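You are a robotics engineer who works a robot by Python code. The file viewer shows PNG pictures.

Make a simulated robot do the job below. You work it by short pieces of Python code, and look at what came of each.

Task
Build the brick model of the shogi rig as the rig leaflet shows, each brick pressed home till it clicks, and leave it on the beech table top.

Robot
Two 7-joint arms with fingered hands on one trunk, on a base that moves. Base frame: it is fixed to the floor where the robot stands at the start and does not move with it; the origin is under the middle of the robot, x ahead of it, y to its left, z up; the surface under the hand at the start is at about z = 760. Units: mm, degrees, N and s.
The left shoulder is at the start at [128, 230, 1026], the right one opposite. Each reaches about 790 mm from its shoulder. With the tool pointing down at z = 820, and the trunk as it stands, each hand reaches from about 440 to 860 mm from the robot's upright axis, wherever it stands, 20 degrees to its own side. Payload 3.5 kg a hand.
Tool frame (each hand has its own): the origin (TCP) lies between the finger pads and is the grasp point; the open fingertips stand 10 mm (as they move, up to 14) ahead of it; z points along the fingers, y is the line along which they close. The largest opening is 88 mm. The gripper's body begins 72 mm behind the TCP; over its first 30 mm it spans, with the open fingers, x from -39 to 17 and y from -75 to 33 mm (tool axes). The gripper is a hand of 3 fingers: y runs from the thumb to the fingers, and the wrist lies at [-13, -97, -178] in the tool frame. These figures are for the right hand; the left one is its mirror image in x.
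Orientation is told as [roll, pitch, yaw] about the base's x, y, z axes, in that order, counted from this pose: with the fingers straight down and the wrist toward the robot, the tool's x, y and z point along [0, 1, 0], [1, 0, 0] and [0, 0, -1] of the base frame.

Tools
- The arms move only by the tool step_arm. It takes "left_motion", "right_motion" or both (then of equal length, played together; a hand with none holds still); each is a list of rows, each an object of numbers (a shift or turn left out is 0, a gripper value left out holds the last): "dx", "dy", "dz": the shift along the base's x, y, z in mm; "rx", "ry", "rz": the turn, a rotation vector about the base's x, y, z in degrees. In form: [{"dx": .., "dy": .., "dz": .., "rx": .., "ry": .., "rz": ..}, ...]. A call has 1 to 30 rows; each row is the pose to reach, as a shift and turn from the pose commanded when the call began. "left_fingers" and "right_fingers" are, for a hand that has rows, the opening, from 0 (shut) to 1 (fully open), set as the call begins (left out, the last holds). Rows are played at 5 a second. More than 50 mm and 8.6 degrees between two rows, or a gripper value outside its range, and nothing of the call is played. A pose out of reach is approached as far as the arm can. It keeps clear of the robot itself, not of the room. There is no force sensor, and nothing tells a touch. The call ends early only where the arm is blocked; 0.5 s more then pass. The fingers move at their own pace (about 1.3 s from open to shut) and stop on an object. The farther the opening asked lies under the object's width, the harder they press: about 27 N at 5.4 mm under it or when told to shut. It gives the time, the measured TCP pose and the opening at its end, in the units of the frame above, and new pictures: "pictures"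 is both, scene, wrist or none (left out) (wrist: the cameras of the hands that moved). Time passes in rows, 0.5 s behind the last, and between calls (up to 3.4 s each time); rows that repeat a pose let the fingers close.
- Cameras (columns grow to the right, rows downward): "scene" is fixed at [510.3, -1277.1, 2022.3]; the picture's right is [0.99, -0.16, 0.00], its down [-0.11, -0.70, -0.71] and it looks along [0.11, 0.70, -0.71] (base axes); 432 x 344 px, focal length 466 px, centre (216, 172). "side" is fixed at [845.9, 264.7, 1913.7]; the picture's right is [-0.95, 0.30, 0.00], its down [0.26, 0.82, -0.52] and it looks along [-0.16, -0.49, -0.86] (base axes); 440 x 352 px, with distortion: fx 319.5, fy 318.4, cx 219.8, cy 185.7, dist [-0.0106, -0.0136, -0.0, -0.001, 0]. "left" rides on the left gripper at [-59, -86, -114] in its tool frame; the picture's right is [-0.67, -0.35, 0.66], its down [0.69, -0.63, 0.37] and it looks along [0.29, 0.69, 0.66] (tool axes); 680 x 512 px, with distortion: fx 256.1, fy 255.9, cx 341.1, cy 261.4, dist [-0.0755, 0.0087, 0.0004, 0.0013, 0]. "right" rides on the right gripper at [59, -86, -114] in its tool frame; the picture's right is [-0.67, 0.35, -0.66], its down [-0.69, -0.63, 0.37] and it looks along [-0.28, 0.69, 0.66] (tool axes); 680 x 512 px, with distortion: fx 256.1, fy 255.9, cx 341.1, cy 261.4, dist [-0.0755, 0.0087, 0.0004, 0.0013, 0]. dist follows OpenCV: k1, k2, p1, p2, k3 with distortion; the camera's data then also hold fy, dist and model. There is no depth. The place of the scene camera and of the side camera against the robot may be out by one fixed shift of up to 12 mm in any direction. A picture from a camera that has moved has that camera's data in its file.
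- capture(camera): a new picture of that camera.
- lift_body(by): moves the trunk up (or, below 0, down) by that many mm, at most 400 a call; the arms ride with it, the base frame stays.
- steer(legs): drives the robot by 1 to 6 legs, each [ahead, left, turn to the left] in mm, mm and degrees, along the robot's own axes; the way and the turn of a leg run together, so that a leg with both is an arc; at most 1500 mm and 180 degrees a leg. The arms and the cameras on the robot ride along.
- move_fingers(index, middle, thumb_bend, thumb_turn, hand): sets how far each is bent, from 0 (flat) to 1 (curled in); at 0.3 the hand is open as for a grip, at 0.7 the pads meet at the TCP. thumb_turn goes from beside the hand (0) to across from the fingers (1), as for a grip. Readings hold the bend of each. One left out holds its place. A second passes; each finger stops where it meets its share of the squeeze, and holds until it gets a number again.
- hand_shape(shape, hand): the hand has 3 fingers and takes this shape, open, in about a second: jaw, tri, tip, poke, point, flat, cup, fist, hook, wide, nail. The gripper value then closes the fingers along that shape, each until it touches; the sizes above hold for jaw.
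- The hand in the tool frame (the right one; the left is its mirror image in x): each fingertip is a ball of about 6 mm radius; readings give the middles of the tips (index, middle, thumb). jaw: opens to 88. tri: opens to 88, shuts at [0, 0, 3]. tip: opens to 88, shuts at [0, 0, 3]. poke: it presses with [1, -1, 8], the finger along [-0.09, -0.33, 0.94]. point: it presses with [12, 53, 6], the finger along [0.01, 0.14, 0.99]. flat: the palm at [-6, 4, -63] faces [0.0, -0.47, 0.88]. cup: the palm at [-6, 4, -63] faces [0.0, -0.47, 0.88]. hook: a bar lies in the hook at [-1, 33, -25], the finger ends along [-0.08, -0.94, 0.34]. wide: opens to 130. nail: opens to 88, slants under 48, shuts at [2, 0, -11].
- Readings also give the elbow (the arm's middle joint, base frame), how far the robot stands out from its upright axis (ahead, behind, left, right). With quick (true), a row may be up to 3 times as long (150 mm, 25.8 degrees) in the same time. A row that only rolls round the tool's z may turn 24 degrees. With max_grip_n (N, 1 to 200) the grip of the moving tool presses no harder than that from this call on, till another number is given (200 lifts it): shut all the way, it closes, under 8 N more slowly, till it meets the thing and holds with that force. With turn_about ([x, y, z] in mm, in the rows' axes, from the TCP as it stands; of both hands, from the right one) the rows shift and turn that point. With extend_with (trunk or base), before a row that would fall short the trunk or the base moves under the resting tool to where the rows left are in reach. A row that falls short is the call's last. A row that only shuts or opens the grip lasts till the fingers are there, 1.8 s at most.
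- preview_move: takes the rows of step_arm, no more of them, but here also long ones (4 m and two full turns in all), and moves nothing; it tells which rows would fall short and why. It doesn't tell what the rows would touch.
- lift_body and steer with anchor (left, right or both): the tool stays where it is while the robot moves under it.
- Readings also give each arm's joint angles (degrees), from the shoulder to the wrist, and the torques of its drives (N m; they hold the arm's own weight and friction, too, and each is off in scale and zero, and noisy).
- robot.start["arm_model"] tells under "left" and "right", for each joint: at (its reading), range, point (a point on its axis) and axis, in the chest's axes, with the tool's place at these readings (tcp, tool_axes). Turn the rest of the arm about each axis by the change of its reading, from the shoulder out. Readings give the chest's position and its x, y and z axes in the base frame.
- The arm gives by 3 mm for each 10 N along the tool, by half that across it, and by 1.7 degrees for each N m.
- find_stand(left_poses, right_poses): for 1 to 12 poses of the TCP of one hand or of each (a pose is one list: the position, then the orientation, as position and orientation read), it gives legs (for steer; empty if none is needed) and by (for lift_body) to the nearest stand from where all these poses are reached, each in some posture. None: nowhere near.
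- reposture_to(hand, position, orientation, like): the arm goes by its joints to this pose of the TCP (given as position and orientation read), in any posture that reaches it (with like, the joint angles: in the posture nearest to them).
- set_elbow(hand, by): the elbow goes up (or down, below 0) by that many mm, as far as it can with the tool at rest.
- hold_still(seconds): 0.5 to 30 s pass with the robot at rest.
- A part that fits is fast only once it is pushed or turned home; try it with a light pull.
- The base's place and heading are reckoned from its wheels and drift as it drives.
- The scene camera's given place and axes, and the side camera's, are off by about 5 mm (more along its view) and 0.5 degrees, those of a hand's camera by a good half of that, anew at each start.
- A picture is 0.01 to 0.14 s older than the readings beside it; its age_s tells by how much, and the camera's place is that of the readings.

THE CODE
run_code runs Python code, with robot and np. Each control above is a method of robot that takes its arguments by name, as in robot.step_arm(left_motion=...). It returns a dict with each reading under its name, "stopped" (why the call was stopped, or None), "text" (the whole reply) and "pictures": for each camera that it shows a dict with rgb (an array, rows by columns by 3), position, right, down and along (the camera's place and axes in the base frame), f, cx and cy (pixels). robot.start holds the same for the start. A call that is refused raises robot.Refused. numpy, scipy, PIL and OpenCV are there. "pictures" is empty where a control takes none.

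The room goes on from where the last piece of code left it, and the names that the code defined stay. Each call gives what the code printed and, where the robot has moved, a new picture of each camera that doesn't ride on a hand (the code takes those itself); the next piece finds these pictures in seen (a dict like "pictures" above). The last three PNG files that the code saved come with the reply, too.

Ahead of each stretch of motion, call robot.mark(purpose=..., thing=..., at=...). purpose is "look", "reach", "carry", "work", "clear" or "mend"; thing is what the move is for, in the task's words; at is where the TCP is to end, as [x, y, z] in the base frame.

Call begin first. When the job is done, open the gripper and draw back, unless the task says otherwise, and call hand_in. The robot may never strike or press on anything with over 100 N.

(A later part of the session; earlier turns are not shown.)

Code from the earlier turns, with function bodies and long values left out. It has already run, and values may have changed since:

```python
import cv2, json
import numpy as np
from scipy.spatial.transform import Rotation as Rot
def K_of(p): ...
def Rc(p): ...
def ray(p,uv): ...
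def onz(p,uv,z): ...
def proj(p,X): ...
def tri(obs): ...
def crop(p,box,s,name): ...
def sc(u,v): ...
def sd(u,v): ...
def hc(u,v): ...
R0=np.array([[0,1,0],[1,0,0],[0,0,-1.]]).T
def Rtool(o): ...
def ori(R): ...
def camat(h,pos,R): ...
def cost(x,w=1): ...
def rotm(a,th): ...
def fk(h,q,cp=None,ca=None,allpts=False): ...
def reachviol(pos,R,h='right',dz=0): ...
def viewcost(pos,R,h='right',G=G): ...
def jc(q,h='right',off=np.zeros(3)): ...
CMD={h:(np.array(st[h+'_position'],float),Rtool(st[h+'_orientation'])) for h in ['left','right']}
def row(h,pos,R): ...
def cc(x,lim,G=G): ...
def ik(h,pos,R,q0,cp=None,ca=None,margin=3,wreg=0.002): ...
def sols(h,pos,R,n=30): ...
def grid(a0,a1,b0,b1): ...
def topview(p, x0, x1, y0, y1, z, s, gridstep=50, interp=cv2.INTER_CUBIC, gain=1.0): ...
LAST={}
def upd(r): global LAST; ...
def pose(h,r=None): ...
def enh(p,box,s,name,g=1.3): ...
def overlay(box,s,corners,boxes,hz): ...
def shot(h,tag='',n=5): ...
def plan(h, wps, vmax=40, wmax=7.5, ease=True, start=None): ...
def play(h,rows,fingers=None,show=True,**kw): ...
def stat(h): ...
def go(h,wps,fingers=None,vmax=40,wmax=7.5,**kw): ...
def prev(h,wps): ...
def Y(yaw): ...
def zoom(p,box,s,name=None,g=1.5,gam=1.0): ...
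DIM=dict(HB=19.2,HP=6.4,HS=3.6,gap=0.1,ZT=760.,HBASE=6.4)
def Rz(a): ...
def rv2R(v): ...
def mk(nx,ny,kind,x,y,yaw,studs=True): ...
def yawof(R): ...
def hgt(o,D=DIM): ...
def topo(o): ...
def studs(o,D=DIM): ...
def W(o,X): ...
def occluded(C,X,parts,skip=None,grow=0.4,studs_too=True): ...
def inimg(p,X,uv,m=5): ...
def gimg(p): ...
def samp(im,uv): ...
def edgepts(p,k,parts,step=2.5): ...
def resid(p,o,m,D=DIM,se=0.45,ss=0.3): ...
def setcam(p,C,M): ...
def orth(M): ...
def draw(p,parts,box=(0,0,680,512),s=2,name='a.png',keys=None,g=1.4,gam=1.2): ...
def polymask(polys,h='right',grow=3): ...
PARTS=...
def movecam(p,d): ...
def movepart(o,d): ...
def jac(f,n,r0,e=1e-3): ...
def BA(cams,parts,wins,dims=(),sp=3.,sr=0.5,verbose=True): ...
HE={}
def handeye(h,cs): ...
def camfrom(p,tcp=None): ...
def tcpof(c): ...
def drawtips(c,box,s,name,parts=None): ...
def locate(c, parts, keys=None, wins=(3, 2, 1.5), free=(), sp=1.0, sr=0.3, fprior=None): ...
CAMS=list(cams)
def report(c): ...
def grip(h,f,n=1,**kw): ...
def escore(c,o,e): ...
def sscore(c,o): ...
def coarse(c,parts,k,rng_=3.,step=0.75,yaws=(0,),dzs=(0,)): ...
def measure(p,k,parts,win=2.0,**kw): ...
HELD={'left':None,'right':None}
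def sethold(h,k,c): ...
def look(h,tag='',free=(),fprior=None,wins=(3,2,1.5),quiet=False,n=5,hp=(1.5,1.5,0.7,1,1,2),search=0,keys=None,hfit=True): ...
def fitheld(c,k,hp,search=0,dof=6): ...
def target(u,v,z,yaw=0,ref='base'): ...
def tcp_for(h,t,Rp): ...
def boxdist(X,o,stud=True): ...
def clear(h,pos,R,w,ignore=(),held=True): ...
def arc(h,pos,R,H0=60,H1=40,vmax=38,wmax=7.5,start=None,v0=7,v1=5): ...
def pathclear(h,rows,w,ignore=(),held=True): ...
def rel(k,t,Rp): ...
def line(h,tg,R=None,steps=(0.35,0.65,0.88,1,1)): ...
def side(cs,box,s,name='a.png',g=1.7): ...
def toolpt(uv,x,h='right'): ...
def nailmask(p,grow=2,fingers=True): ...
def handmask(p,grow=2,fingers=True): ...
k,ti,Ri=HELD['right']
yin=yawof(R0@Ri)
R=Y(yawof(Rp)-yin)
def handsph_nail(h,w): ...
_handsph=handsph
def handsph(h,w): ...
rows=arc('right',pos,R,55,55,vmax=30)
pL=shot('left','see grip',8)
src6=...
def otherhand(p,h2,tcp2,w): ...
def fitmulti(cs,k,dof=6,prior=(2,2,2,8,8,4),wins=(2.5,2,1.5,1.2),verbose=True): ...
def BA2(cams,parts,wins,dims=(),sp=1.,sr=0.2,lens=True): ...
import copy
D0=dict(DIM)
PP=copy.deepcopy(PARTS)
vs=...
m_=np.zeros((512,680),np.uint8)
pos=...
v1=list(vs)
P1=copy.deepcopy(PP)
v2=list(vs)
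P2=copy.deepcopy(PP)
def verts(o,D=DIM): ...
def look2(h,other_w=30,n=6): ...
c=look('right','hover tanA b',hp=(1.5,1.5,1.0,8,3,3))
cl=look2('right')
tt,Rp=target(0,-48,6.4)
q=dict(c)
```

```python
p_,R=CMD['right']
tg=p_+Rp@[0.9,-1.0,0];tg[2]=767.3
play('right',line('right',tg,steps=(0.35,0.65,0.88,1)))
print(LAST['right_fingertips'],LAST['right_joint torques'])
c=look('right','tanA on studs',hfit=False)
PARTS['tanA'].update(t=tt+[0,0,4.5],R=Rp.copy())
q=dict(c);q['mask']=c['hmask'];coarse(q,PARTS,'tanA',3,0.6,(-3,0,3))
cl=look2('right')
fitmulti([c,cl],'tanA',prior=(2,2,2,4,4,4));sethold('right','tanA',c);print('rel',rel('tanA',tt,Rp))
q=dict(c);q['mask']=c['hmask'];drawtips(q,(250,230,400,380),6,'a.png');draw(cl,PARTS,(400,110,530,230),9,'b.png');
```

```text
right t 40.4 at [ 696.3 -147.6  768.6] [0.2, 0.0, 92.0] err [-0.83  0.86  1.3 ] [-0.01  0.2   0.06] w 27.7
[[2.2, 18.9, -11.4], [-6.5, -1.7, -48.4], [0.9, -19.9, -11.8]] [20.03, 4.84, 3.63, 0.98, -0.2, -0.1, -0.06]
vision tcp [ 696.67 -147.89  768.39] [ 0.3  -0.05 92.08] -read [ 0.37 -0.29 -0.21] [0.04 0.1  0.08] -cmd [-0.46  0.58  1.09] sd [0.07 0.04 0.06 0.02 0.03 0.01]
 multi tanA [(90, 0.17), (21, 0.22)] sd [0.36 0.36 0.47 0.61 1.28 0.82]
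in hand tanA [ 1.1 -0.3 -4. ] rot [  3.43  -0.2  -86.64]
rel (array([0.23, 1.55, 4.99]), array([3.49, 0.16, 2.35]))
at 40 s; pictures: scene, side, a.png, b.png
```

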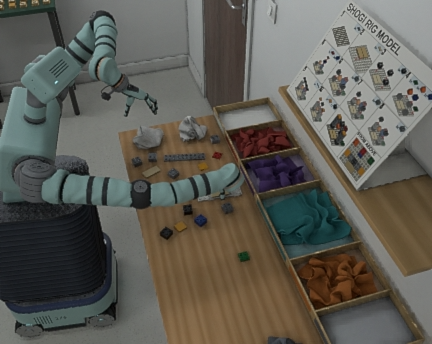

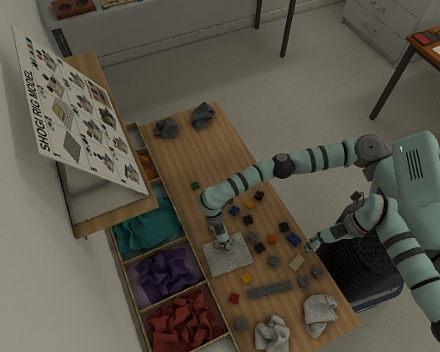

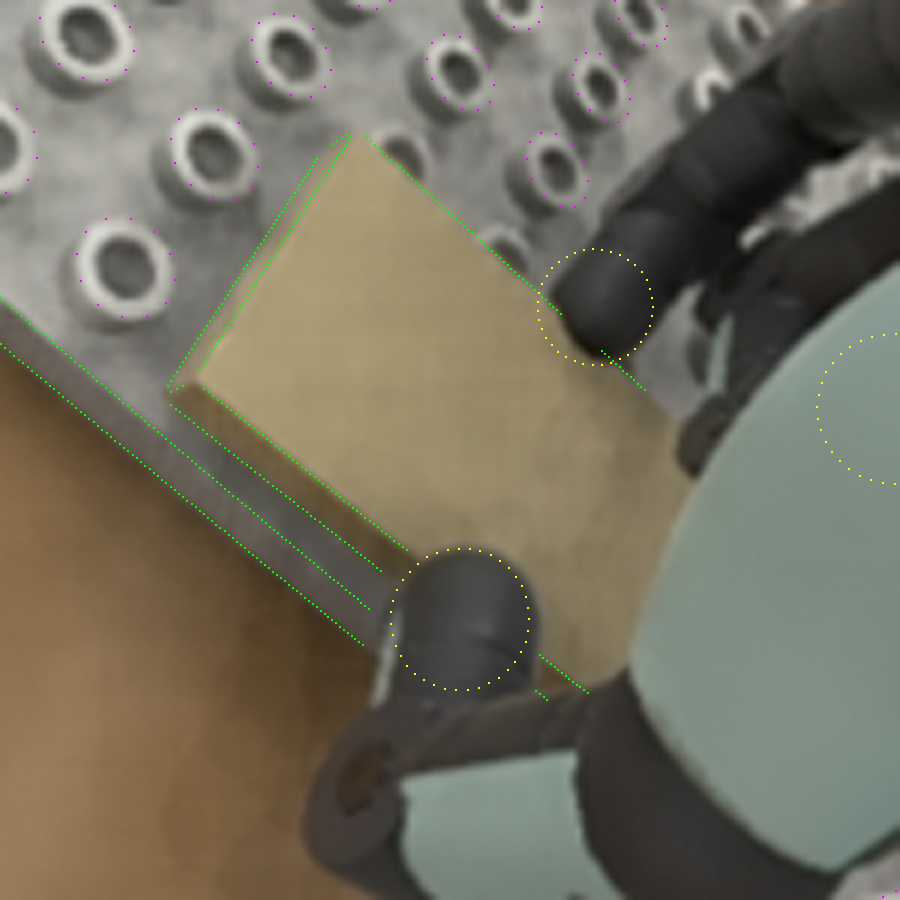

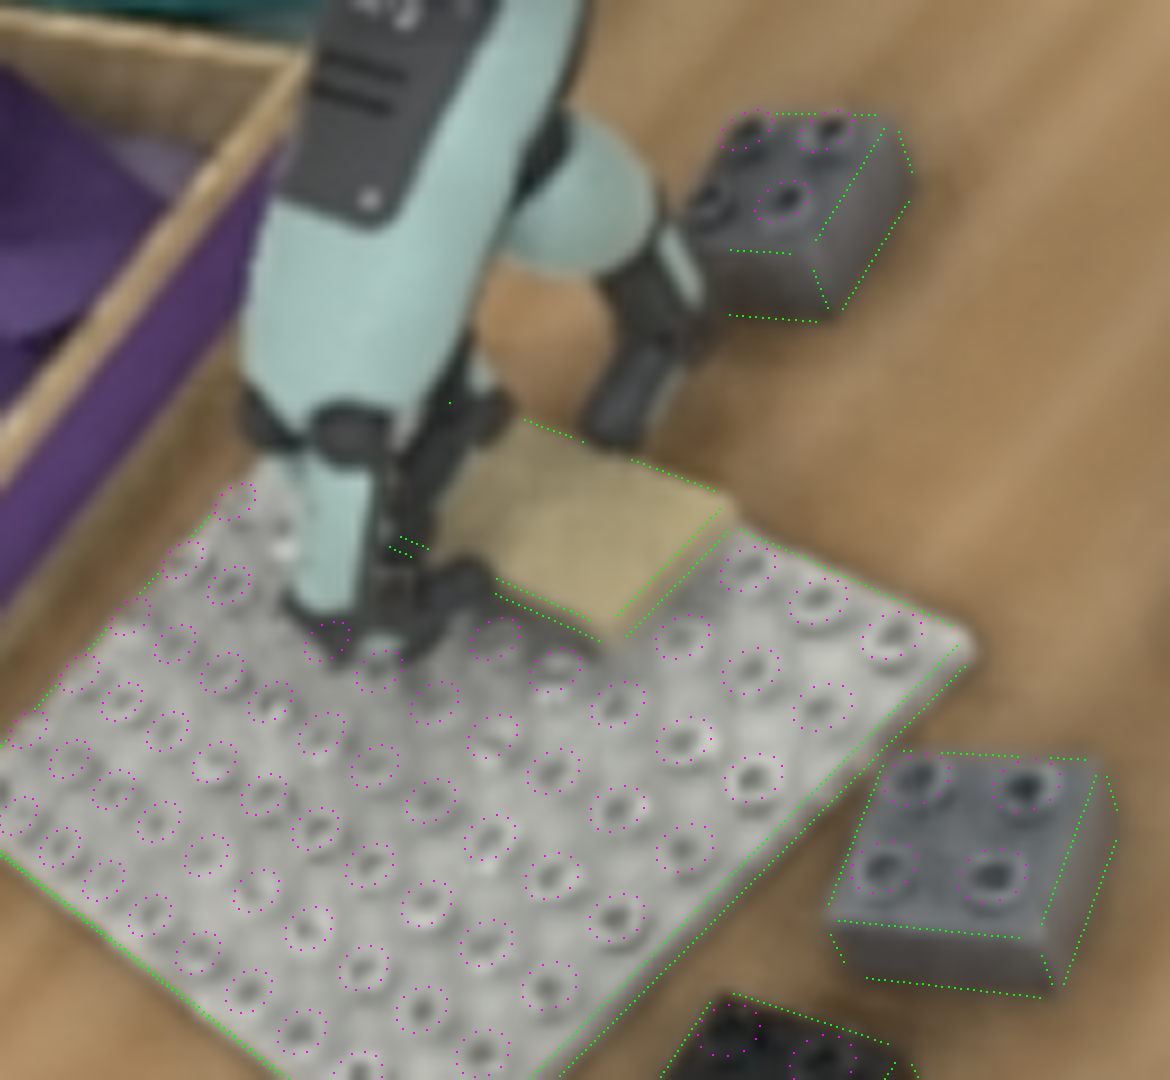

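```python
def corr(h,d,yaw,Rp):
    # pose that takes the held part by -d (plate axes) and -yaw about its own middle
    p_,R=CMD[h];pos,Rv=tcpof([x for x in CAMS if x['hand']==h][-1]);ctr=PARTS[HELD[h][0]]['t']-pos+p_
    Q=Rz(-yaw);return ctr+Q@(p_-ctr)-Rp@np.array(d,float),Q@R
tg,R=corr('right',[0.2,1.35,0],2.3,Rp)
p_,Ra=CMD['right']
play('right',[(p_+[0,0,1.5],Ra),(tg+[0,0,2.2],R),(tg+[0,0,1.5],R),(tg+[0,0,0.5],R)])
print(LAST['right_fingertips'],LAST['right_joint torques'])
c=look('right','tanA on studs',hfit=False)
cl=look2('right')
fitmulti([c,cl],'tanA',prior=(2,2,2,4,4,4));sethold('right','tanA',c);print('rel',rel('tanA',tt,Rp))
q=dict(c);q['mask']=c['hmask'];drawtips(q,(250,230,400,380),6,'a.png');
```

```text
right t 41.2 at [ 696.6 -150.6  768.2] [-0.2, 0.2, 89.8] err [-0.42 -0.74  0.4 ] [-0.2  -0.2   0.16] w 27.2
[[2.2, 18.9, -11.4], [-6.5, -1.7, -48.4], [1.1, -20.2, -10.8]] [22.19, 5.18, 5.55, 1.18, 0.4, 0.01, 0.05]
vision tcp [ 696.55 -150.14  768.62] [-0.09  0.21 89.9 ] -read [-0.05  0.46  0.42] [-0.01  0.11  0.1 ] -cmd [-0.47 -0.28  0.82] sd [0.07 0.04 0.06 0.02 0.03 0.01]
 multi tanA [(91, 0.12), (21, 0.17)] sd [0.33 0.32 0.43 0.63 1.1  0.68]
in hand tanA [ 0.98 -0.54 -2.99] rot [  4.19  -0.37 -86.71]
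rel (array([ 0.06, -0.88,  4.21]), array([ 3.97, -0.44,  0.13]))
at 41 s; pictures: scene, side, a.png
```

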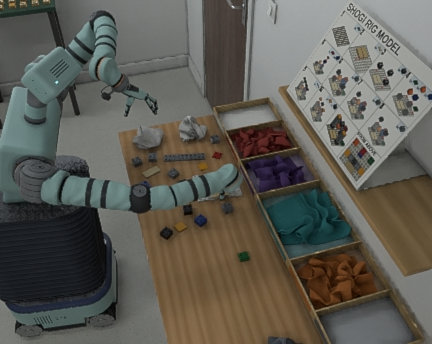

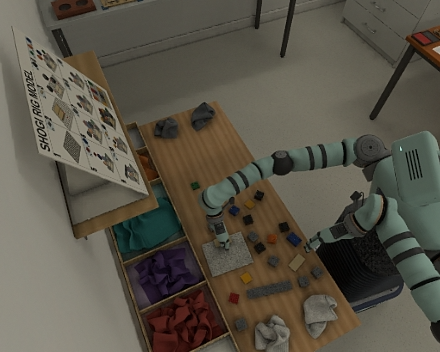

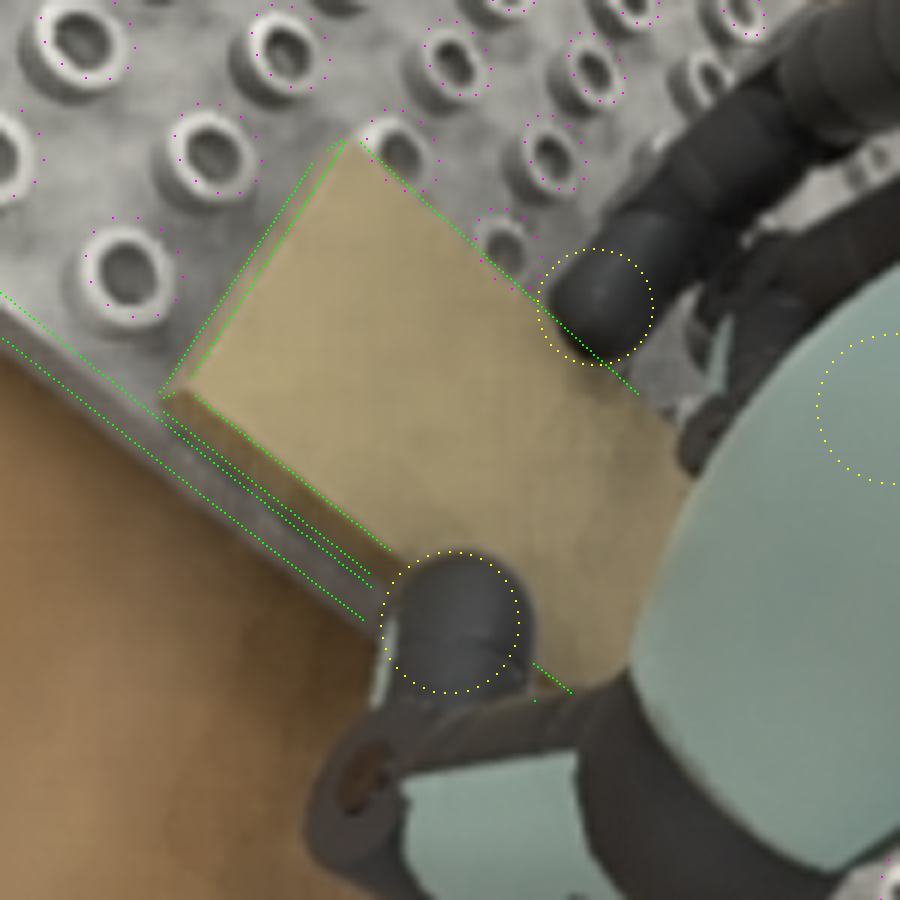

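```python
src7=r'''
def asm(parts): return [k for k,o in parts.items() if k=='base' or o.get('on')=='base']
def movegrp(o,d,piv):
    q=dict(o)
    if len(d)==3: Q=Rz(d[2]);dt=np.array([d[0],d[1],0])
    else: Q=rv2R(d[3:]);dt=d[:3]
    q['t']=piv+Q@(o['t']-piv)+dt;q['R']=Q@o['R'];return q
def locate(c,parts,keys=None,wins=(3,2,1.5),free=(),sp=1.0,sr=0.15,fprior=None):
    keys=list(keys or parts);free=dict(free);off={};N=6
    for k,n in free.items(): off[k]=N;N+=n
    grp={k:(asm(parts) if k=='base' else [k]) for k in free};own={m:k for k in free for m in grp[k]}
    start={k:dict(parts[k]) for k in free}
    for win in wins:
        ms=[measure(c,k,parts,win) for k in keys]
        for it in range(3):
            H=np.eye(N)*1e-6;b=np.zeros(N);st_={}
            for m in ms:
                k=m['k'];o=parts[k];r=resid(c,o,m)
                if len(r)==0: continue
                J=jac(lambda d:resid(movecam(c,d),o,m),6,r);ix=np.arange(6)
                if k in own:
                    g=own[k];piv=parts[g]['t'];J=np.c_[J,jac(lambda d:resid(c,movegrp(o,d,piv),m),free[g],r)];ix=np.r_[ix,off[g]+np.arange(free[g])]
                w=1/(1+(r/(win*0.7))**2)*0.3
                H[np.ix_(ix,ix)]+=J.T@(J*w[:,None]);b[ix]+=J.T@(w*r);st_[k]=(len(r),round(float(np.median(np.abs(r))),2))
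            c0=c['prior'];s=np.array([sp]*3+[sr]*3);r=np.r_[c['position']-c0[0],Rot.from_matrix(Rc(c).T@c0[1]).as_rotvec(degrees=True)]
            H[:6,:6]+=np.diag(1/s**2);b[:6]+=r/s**2
            for k,n in free.items():
                s=np.array((fprior or {}).get(k,[5]*n),float);o=parts[k];rv=Rot.from_matrix(o['R']@start[k]['R'].T).as_rotvec(degrees=True);dt=o['t']-start[k]['t']
                r=np.r_[dt,rv] if n==6 else np.r_[dt[:2],rv[2]];ix=off[k]+np.arange(n);H[ix,ix]+=1/s**2;b[ix]+=r/s**2
            d=-np.linalg.solve(H,b);c=movecam(c,d[:6])
            for k,n in free.items():
                piv=parts[k]['t'].copy()
                for m in grp[k]: parts[m]=movegrp(parts[m],d[off[k]:off[k]+n],piv)
    sd_=np.sqrt(np.diag(np.linalg.inv(H)));c['sd']=sd_[:6];c['fit']=st_;c['fsd']={k:sd_[off[k]:off[k]+n] for k,n in free.items()}
    return c
'''
open('vis.py','a').write(src7);exec(src7)
def look(h,tag='',free=None,fprior=None,wins=(3.5,2.5,1.5,1.5),quiet=False,n=5,hp=(1.5,1.5,0.7,1,1,2),search=0,keys=None,hfit=True,skip=(),bd=3,grow=2):
    p=shot(h,tag,n);c=camfrom(p);c['mask']=handmask(c,grow);c['hmask']=handmask(c,fingers=False);c['cmd']=CMD[h]
    k=HELD[h][0] if HELD[h] else None
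    def put():
        pos,R=tcpof(c);PARTS[k].update(t=pos+R@HELD[h][1],R=R@HELD[h][2],on='hand')
    if k: put()
    ks=[a for a in (keys or PARTS) if a!=k and PARTS[a].get('on')!='hand' and a not in skip]
    fr=dict(free or {});fp=dict(fprior or {});b0=dict(PARTS['base'])
    far=np.linalg.norm(c['tcp'][0][:2]-b0['t'][:2])>130
    if bd and not far: fr['base']=bd;fp['base']=[3,3,2] if bd==3 else [3,3,3,3,3,2]
    c=locate(c,PARTS,ks,wins,fr,fprior=fp)
    if not quiet:
        report(c)
        if 'base' in fr: print(' base',PARTS['base']['t'],Rot.from_matrix(PARTS['base']['R']).as_euler('xyz',degrees=True),'moved',PARTS['base']['t']-b0['t'],c['fit'].get('base'))
    if k:
        put()
        if hfit: fitheld(c,k,hp,search);sethold(h,k,c)
    CAMS.append(c);return c
c=look('right','tanA on studs',hfit=False)
cl=look2('right');tt,Rp=target(0,-48,6.4)
fitmulti([c,cl],'tanA',prior=(2,2,2,4,4,4));sethold('right','tanA',c);print('rel',rel('tanA',tt,Rp))
q=dict(c);q['mask']=c['hmask'];drawtips(q,(200,180,450,430),4.5,'a.png');
```

```text
vision tcp [ 696.55 -150.16  768.53] [-0.06  0.21 89.9 ] -read [-0.05  0.44  0.33] [-0.01  0.14  0.1 ] -cmd [-0.47 -0.3   0.73] sd [0.07 0.04 0.06 0.02 0.03 0.01]
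 base [ 692.91 -102.91  761.  ] [0.   0.   3.01] moved [ 0.04 -1.05  0.  ] (256, 0.24)
 multi tanA [(89, 0.13), (21, 0.16)] sd [0.33 0.32 0.43 0.62 1.09 0.68]
in hand tanA [ 1.01 -0.62 -3.07] rot [  4.1   -0.3  -86.72]
rel (array([0.11, 0.06, 4.2 ]), array([ 3.89, -0.34,  0.18]))
at 41 s; pictures: a.png
```

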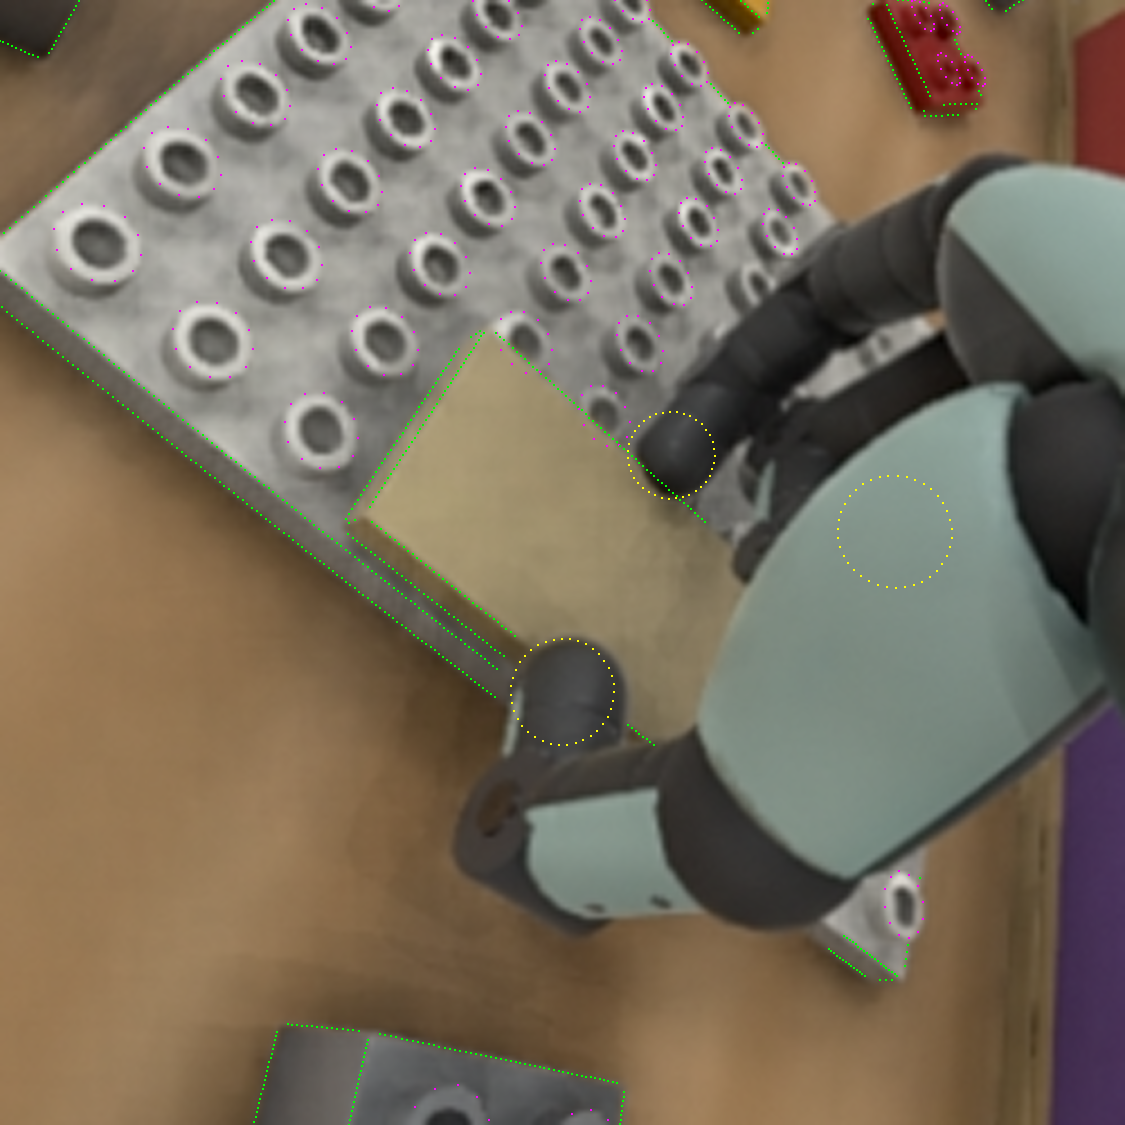

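```python
p_,R=CMD['right']
robot.mark(purpose='work',thing='tan tile',at=[float(tt[0]),float(tt[1]),768.])
play('right',[(p_,R),(p_+[0,0,0.5],R),(p_+[0,0,3],R),(p_+[0,0,8],R),(np.r_[tt[:2],p_[2]+10],R)],fingers=38/88,max_grip_n=200)
HELD['right']=None;PARTS['tanA']['on']='loose'
c=look('right','tanA released',skip=('tanA',))
cl=look2('right',38);tt,Rp=target(0,-48,6.4)
fitmulti([c,cl],'tanA',prior=(2,2,2,4,4,4));print('rel',rel('tanA',tt,Rp))
drawtips(c,(200,180,450,430),4.5,'a.png');
```

```text
right t 43.5 at [ 694.7 -150.5  778.1] [-0.2, 0.1, 89.8] err [-0.73  0.34  0.3 ] [-0.1  -0.2   0.16] w 37.9
vision tcp [ 694.89 -150.88  778.43] [-0.06  0.13 89.92] -read [ 0.19 -0.38  0.33] [-0.03  0.14  0.12] -cmd [-0.55 -0.04  0.63] sd [0.06 0.05 0.07 0.02 0.02 0.01]
 base [ 692.92 -102.94  761.  ] [0. 0. 3.] moved [ 0.01 -0.03  0.  ] (253, 0.22)
 multi tanA [(99, 0.15), (22, 0.17)] sd [0.38 0.28 0.39 0.68 1.2  0.82]
rel (array([0.2 , 0.03, 4.01]), array([ 3.78, -0.51, -0.17]))
at 44 s; pictures: scene, side, a.png
```

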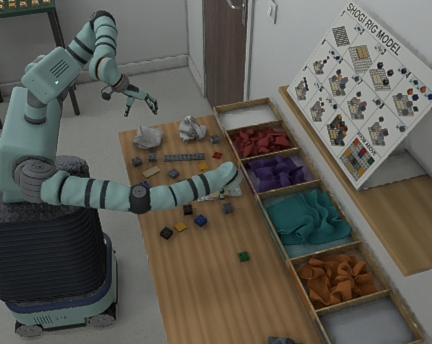

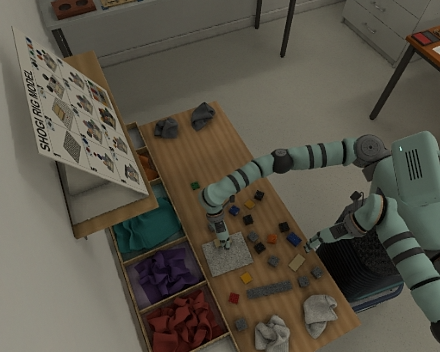

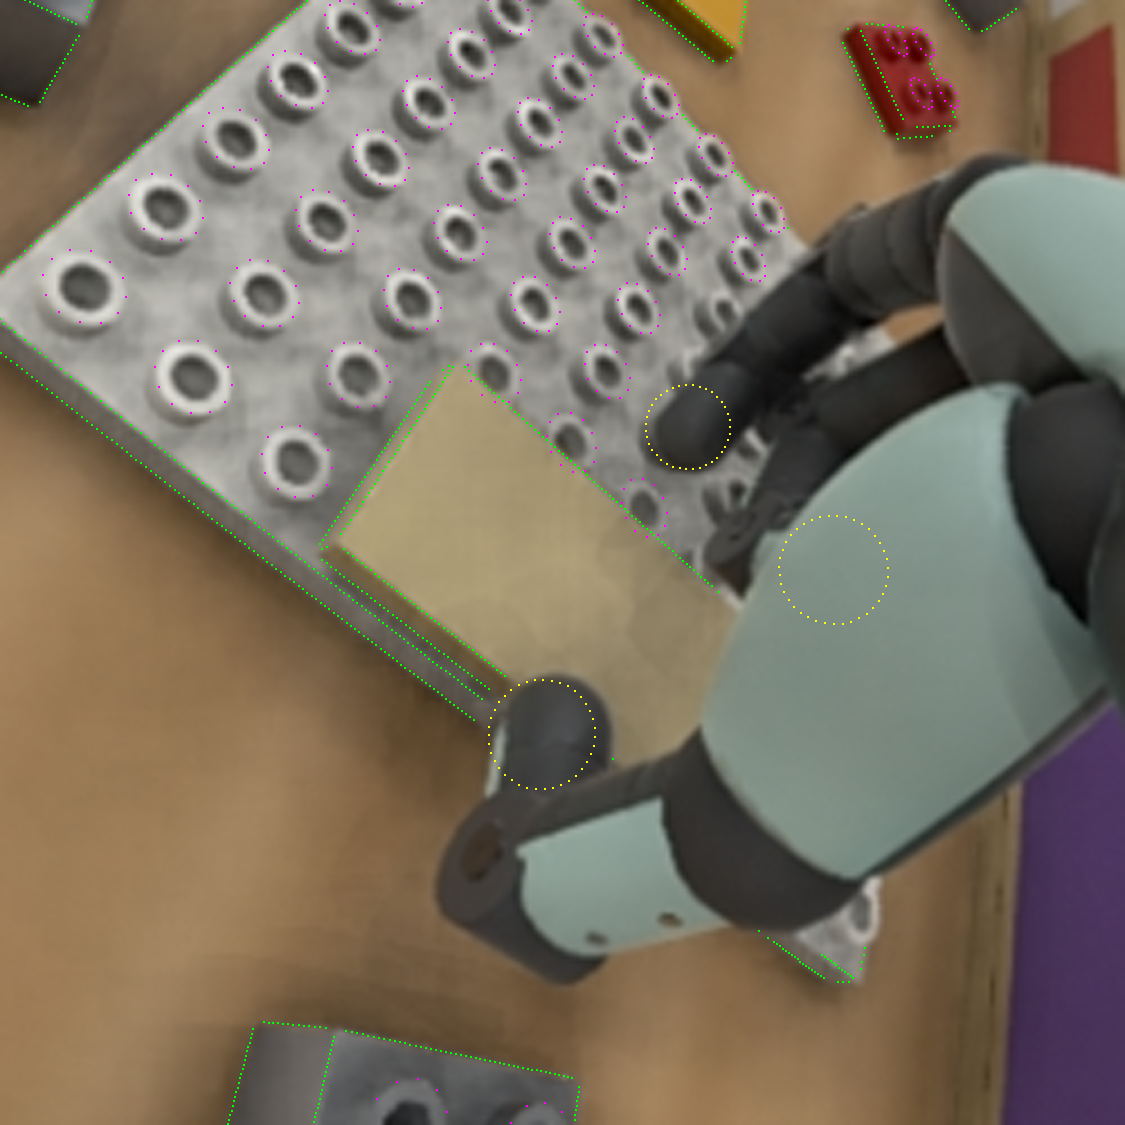

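```python
def force(h,tq0):
    # force on the tool from the change of the joint torques (N, base axes)
    q=np.array(LAST[h+'_joint angles']);cp,ca=LAST['chest position'],LAST['chest axes'];p0,_=fk(h,q,cp,ca)
    J=np.array([(fk(h,q+0.01*np.eye(7)[i],cp,ca)[0]-p0)/np.radians(0.01)/1000 for i in range(7)])
    d=np.array(LAST[h+'_joint torques'])-tq0
    return -np.linalg.lstsq(J,d,rcond=None)[0]
p_,R=CMD['right'];tq0=np.array(LAST['right_joint torques'])
xy=tt[:2]+[0.8,0.3]
play('right',[(np.r_[xy,z],R) for z in (777.5,777,776,774,771,768,765,762,762)],fingers=0,max_grip_n=200)
print(LAST['right_fingertips'],LAST['right_joint torques'],force('right',tq0))
c=look('right','tanA pressed',skip=('tanA',),grow=5)
cl=look2('right',5);tt,Rp=target(0,-48,6.4)
PARTS['tanA'].update(t=tt+[0,0,2],R=Rp.copy());coarse(c,PARTS,'tanA',0,1,(0,),np.arange(-2.5,3,0.5))
fitmulti([c,cl],'tanA',prior=(1,1,2,4,4,2));print('rel',rel('tanA',tt,Rp))
drawtips(c,(200,180,450,430),4.5,'a.png');
```

```text
right t 47.0 at [ 696.3 -150.   770.7] [-0.3, -0.2, 89.8] err [0.07 0.57 8.7 ] [ 0.2  -0.3   0.16] w 0.0
[[3.9, 1.6, -11.1], [-6.7, -2.2, -48.9], [0.6, -4.9, -12.2]] [10.28, 3.79, 0.09, 0.65, -1.24, -0.6, -0.04] [ 3.53  1.69 19.98]
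vision tcp [ 695.56 -149.3   769.19] [-0.14 -0.07 89.89] -read [-0.74  0.7  -1.51] [-0.13  0.16  0.09] -cmd [-0.68  1.27  7.19] sd [0.07 0.04 0.06 0.02 0.03 0.01]
 base [ 692.93 -102.95  761.  ] [0. 0. 3.] moved [ 0.   -0.01  0.  ] (247, 0.24)
 multi tanA [(77, 0.11), (23, 0.19)] sd [0.32 0.39 0.63 0.66 1.54 0.82]
rel (array([ 0.14, -0.04,  2.34]), array([-2.25, -2.05,  0.  ]))
at 47 s; pictures: scene, side, a.png
```

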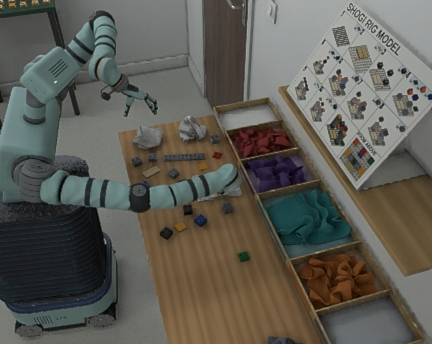

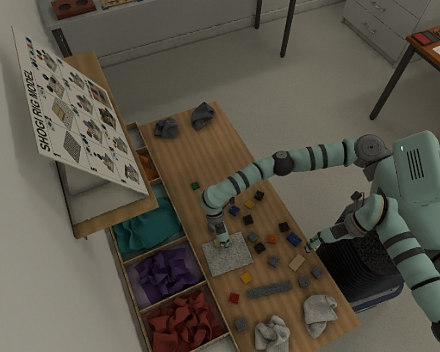

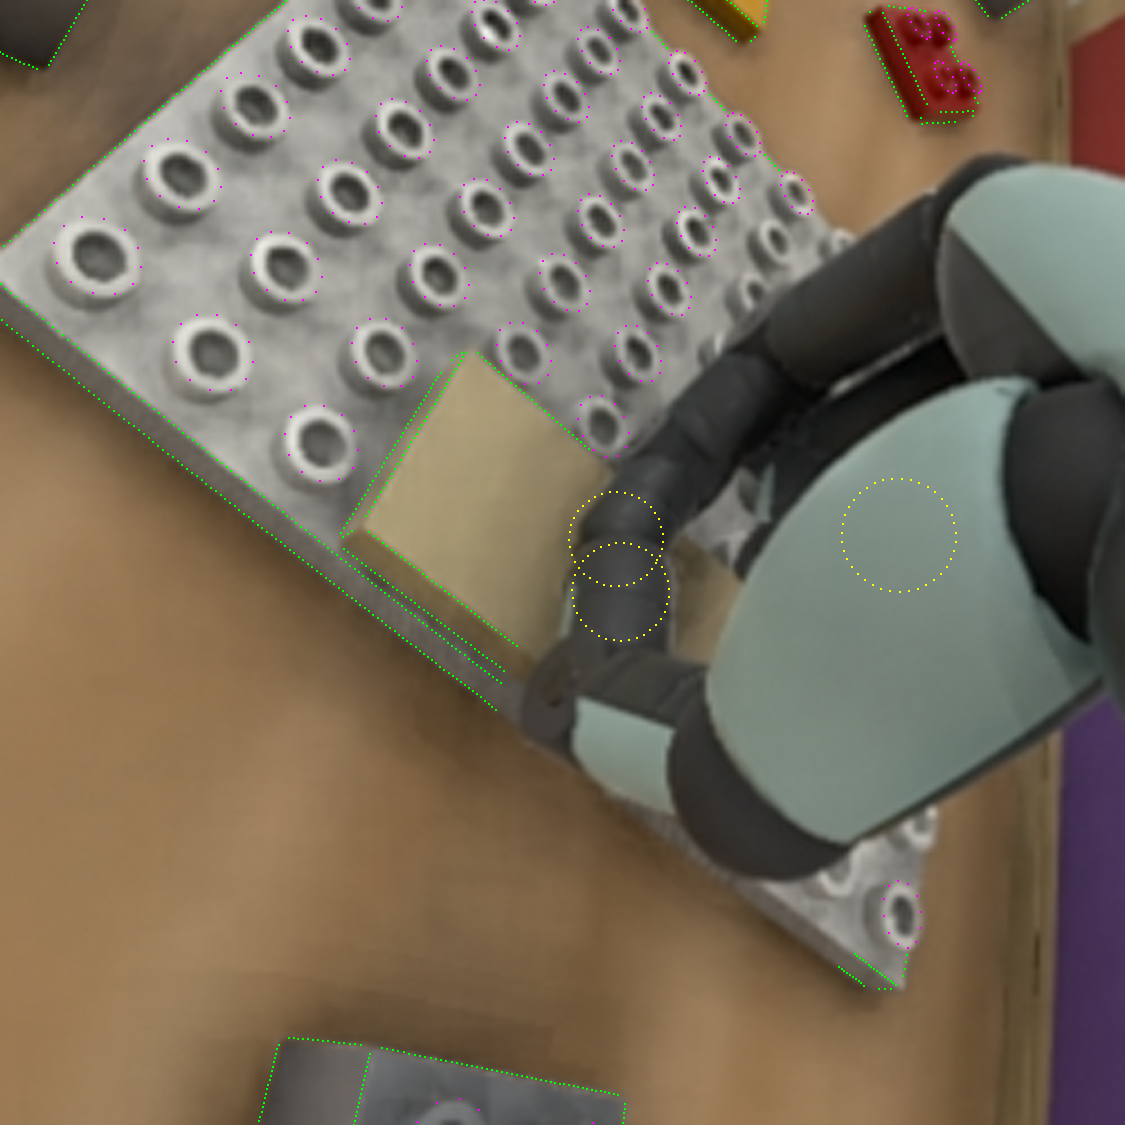

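```python
play('right',[(np.r_[xy,z],R) for z in (760,758,756,756)])
print(LAST['right_fingertips'],LAST['right_joint torques'],force('right',tq0))
c=look('right','tanA pressed',skip=('tanA',),grow=5)
cl=look2('right',5);tt,Rp=target(0,-48,6.4)
PARTS['tanA'].update(t=tt+[0,0,2],R=Rp.copy());coarse(c,PARTS,'tanA',0,1,(0,),np.arange(-2.5,3,0.5))
fitmulti([c,cl],'tanA',prior=(.2,.2,2,4,4,.3));print('rel',rel('tanA',tt,Rp))
side(CAMS[-2:],(260,240,380,350),6,'b.png',1.4)
drawtips(c,(250,230,400,380),6,'a.png');
```

```text
right t 47.9 at [ 696.4 -148.5  768.2] [-0.2, -0.3, 89.8] err [ 0.17  2.07 12.2 ] [ 0.3  -0.2   0.16] w 0.0
[[3.9, 1.6, -11.1], [-6.7, -2.2, -48.9], [0.6, -4.9, -12.2]] [4.3, 1.1, -2.99, 0.41, -1.7, -1.26, -0.03] [ 6.11  0.33 30.36]
vision tcp [ 695.62 -149.06  767.41] [-0.14 -0.28 89.8 ] -read [-0.78 -0.56 -0.79] [-0.02  0.06 -0.  ] -cmd [-0.62  1.51 11.41] sd [0.07 0.04 0.06 0.02 0.03 0.01]
 base [ 692.9  -102.91  761.  ] [0.   0.   3.01] moved [-0.02  0.04  0.  ] (250, 0.24)
 multi tanA [(74, 0.3), (22, 0.2)] sd [0.14 0.18 0.45 0.5  0.9  0.25]
rel (array([ 0.1 , -0.04,  0.62]), array([-2.14,  0.07,  0.02]))
at 48 s; pictures: scene, side, b.png, a.png
```

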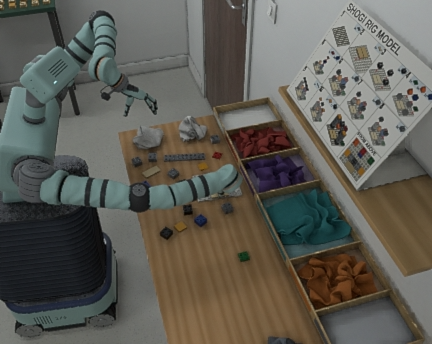

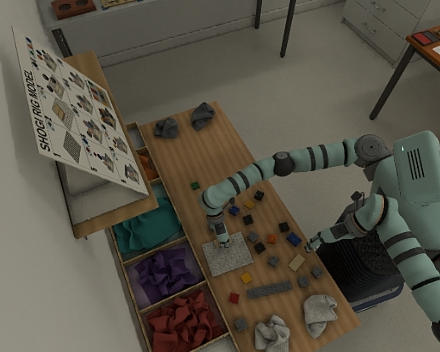

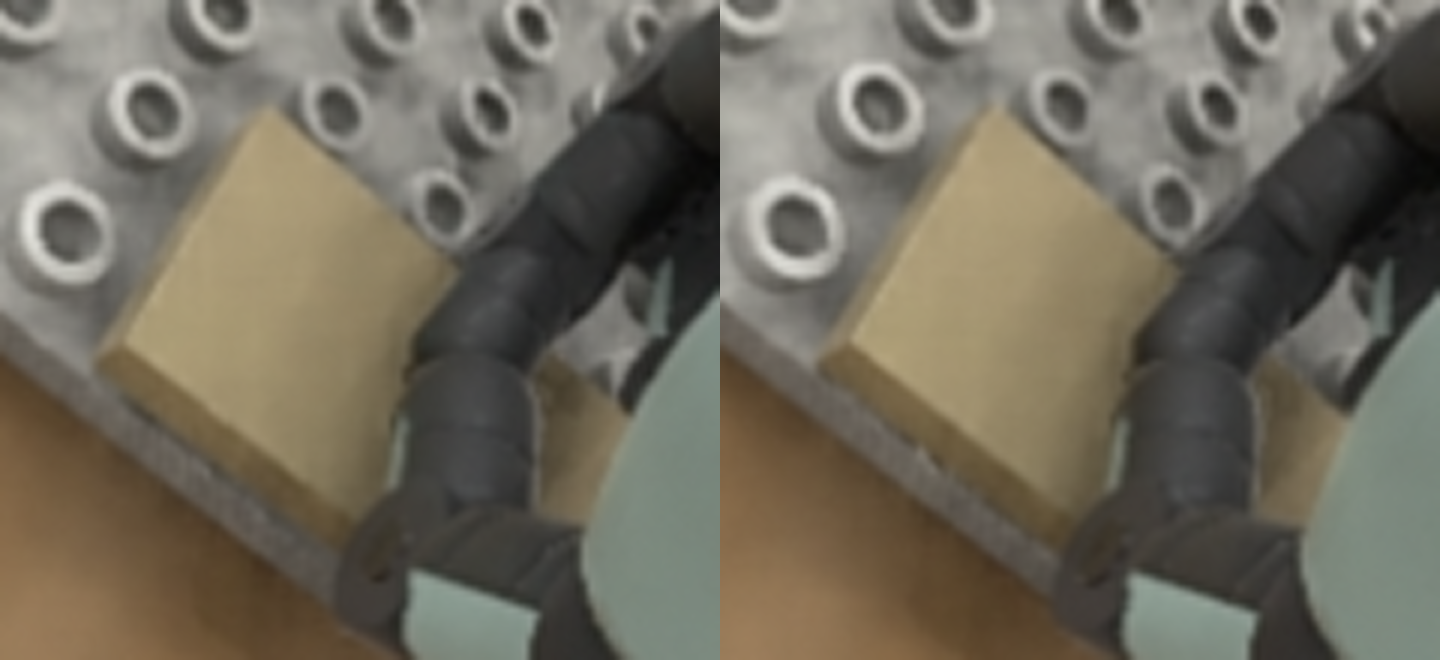

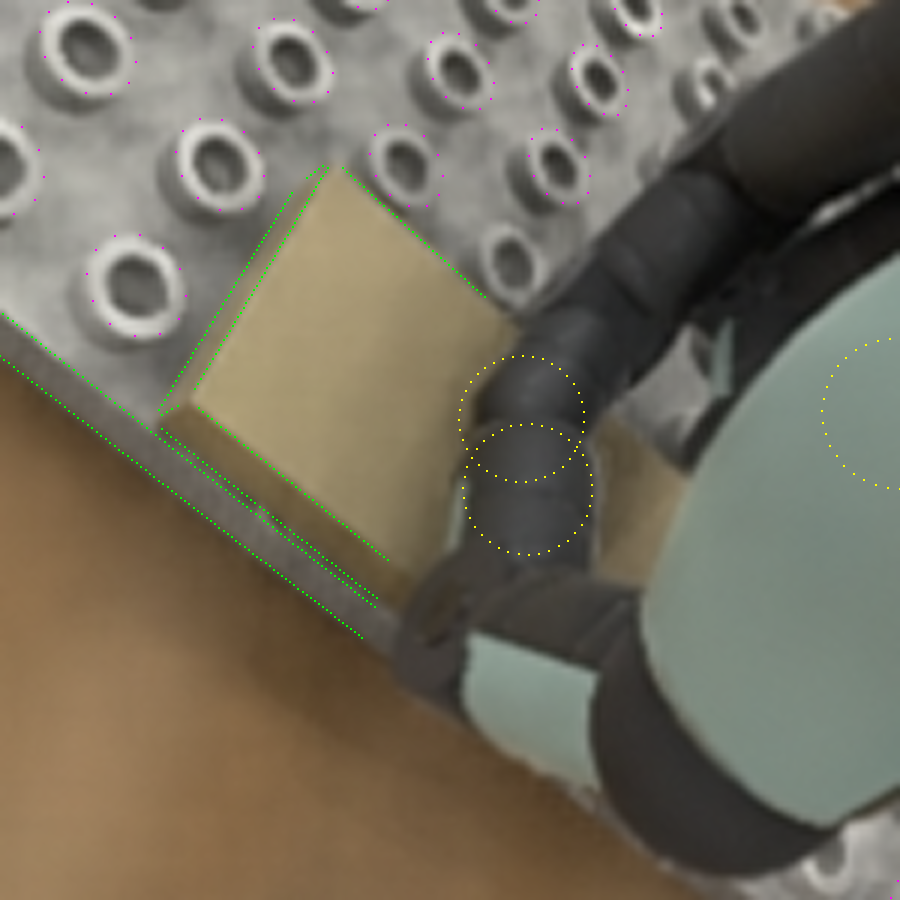

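```python
xy=xy+[0,-1.5]
play('right',[(np.r_[xy,z],R) for z in (754,752,751,751)])
print(LAST['right_fingertips'],LAST['right_joint torques'],force('right',tq0))
c=look('right','tanA pressed',skip=('tanA',),grow=5)
cl=look2('right',5);tt,Rp=target(0,-48,6.4)
PARTS['tanA'].update(t=tt+[0,0,0.3],R=Rp.copy())
fitmulti([c,cl],'tanA',prior=(.2,.2,2,4,4,.3));print('rel',rel('tanA',tt,Rp))
side(CAMS[-2:],(260,240,380,350),6,'b.png',1.4)
```

```text
right t 49.0 at [ 694.9 -148.2  766.6] [-0.2, -0.7, 89.6] err [-1.33  3.87 15.6 ] [ 0.7  -0.2  -0.04] w 0.0
[[4.0, 2.1, -12.0], [-6.7, -2.2, -48.9], [2.2, -5.6, -13.8]] [-7.18, -0.15, -8.07, -0.1, -3.13, -2.56, -0.09] [13.93  3.25 46.19]
vision tcp [ 695.32 -149.24  766.46] [-0.13 -0.67 89.66] -read [ 0.42 -1.04 -0.14] [-0.03  0.07  0.06] -cmd [-0.91  2.83 15.46] sd [0.06 0.04 0.06 0.02 0.03 0.01]
 base [ 692.8 -102.9  761. ] [0.   0.   3.01] moved [-0.1   0.01  0.  ] (251, 0.27)
 multi tanA [(78, 0.22), (19, 0.12)] sd [0.13 0.17 0.43 0.52 0.85 0.25]
rel (array([ 0.08, -0.  ,  0.05]), array([-0.01, -0.04,  0.01]))
at 49 s; pictures: scene, side, b.png
```

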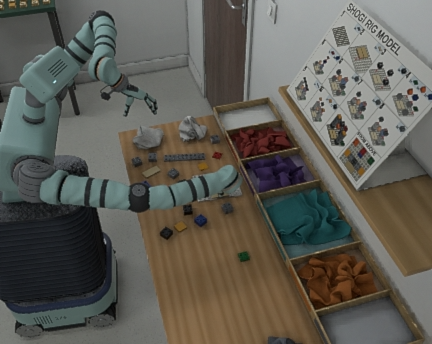

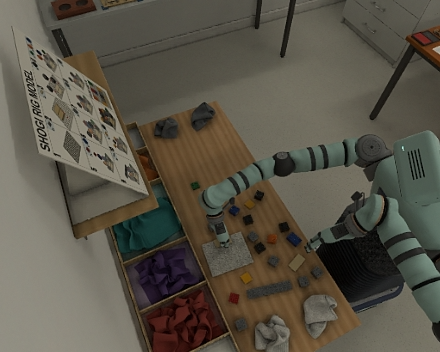

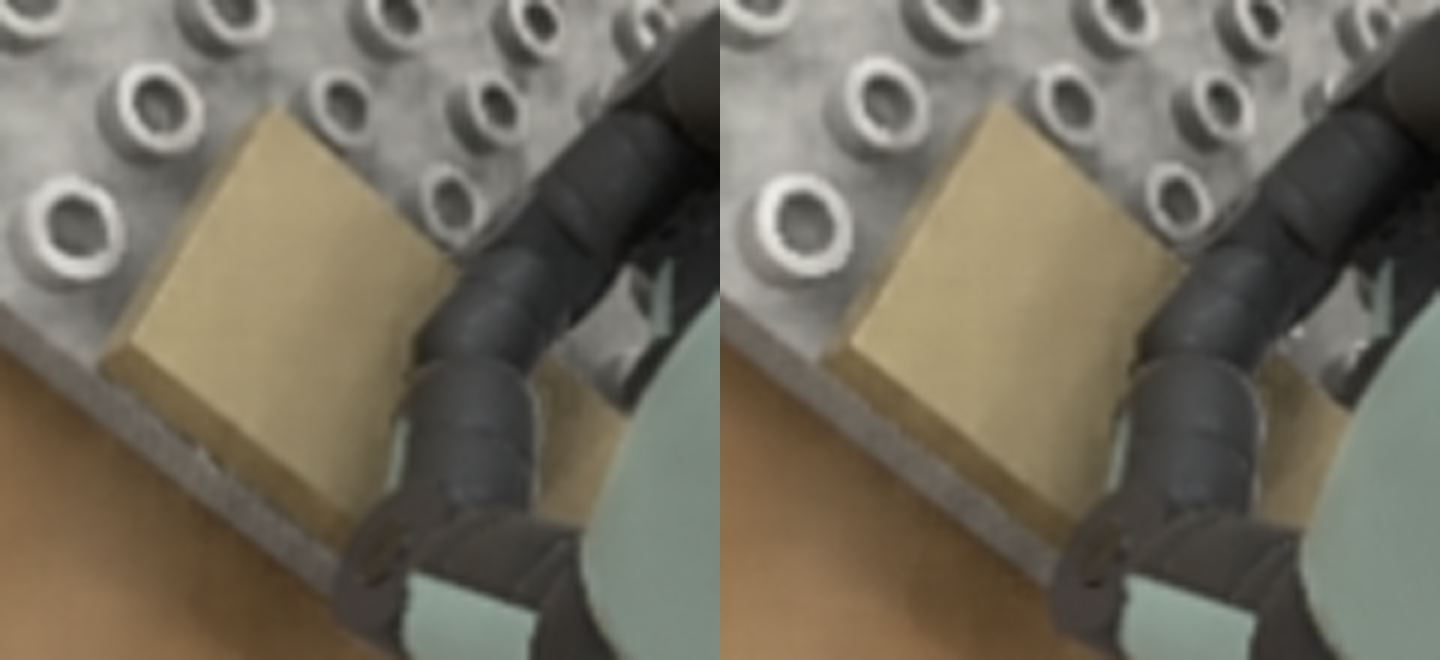

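```python
def seat(k,u,v,z,yaw=0):
    t,R=target(u,v,z,yaw);PARTS[k].update(t=t,R=R,on='base')
seat('tanA',0,-48,6.4)
o=PARTS['tanB'];Rg=Y(yawof(o['R'])+90);g=o['t']-Rg@[1.0,0,0]+[0,0,14]
p_,R=CMD['right'];st0=(np.r_[p_[:2],772.],R)
rows=[(np.r_[p_[:2],762.],R),st0]+arc('right',g,Rg,50,60,start=st0,v0=12)
print(prev('right',rows),pathclear('right',rows[2:],42,('tanB',)))
robot.mark(purpose='reach',thing='second tan tile',at=[float(g[0]),float(g[1]),755.])
play('right',rows[:2],show=False) if False else None
```

```text
every row is in reach [(15.5, 'tanA'), (25.2, 'tanA'), (35.6, 'tanA'), (40.5, 'g3'), (36.1, 'k1'), (35.3, 'k1'), (34.4, 'g4'), (34.2, 'g4'), (32.4, 'g4'), (31.1, 'g5'), (18.2, 'g6'), (13.9, 'g6')]
at 49 s; pictures: scene, side
```

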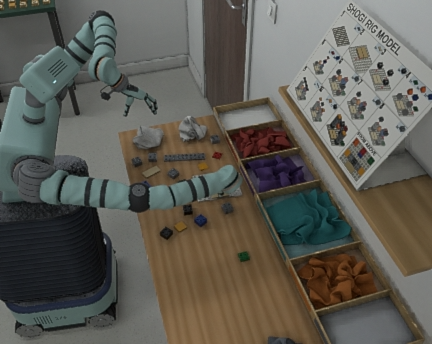

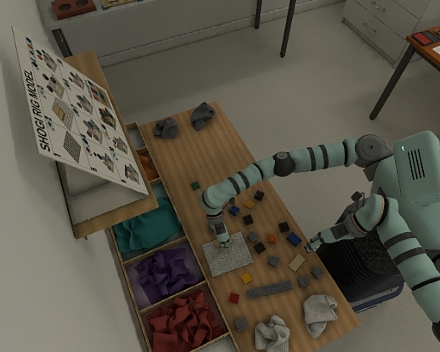

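```python
robot.mark(purpose='clear',thing='tan tile',at=[float(x) for x in st0[0]])
play('right',rows[:2],show=False)
robot.mark(purpose='reach',thing='second tan tile',at=[float(g[0]),float(g[1]),755.])
play('right',rows[2:],fingers=42/88)
c=look('right','over tanB',free={'tanB':3},grow=4)
print(PARTS['tanB']['t'],yawof(PARTS['tanB']['R']),c['fit'],LAST['right_fingertips'],LAST['right_joint angles'])
drawtips(c,(140,100,480,440),3,'a.png');
```

```text
right t 53.3 at [460.6   4.6 776. ] [0.1, -0.1, 119.2] err [-0.06 -1.16  1.  ] [0.04 0.14 0.07] w 42.2
vision tcp [459.11   4.45 775.55] [  0.29  -0.08 119.18] -read [-1.49 -0.15 -0.45] [-0.11  0.16 -0.02] -cmd [-1.55 -1.31  0.55] sd [0.1  0.11 0.08 0.05 0.04 0.02]
[460.19   5.45 761.  ] 29.235530650302625 {'tanB': (96, 0.31), 'beam': (160, 0.21), 'g1': (17, 0.26), 'g4': (99, 0.34), 'g6': (56, 0.21), 'k4': (88, 0.46), 'blue3': (211, 0.58)} [[1.1, 26.7, -10.8], [-7.2, -2.8, -38.8], [1.4, -27.2, -10.7]] [87.2, 43.3, -64.0, 100.4, 128.9, -80.3, -27.5]
at 53 s; pictures: scene, side, a.png
```

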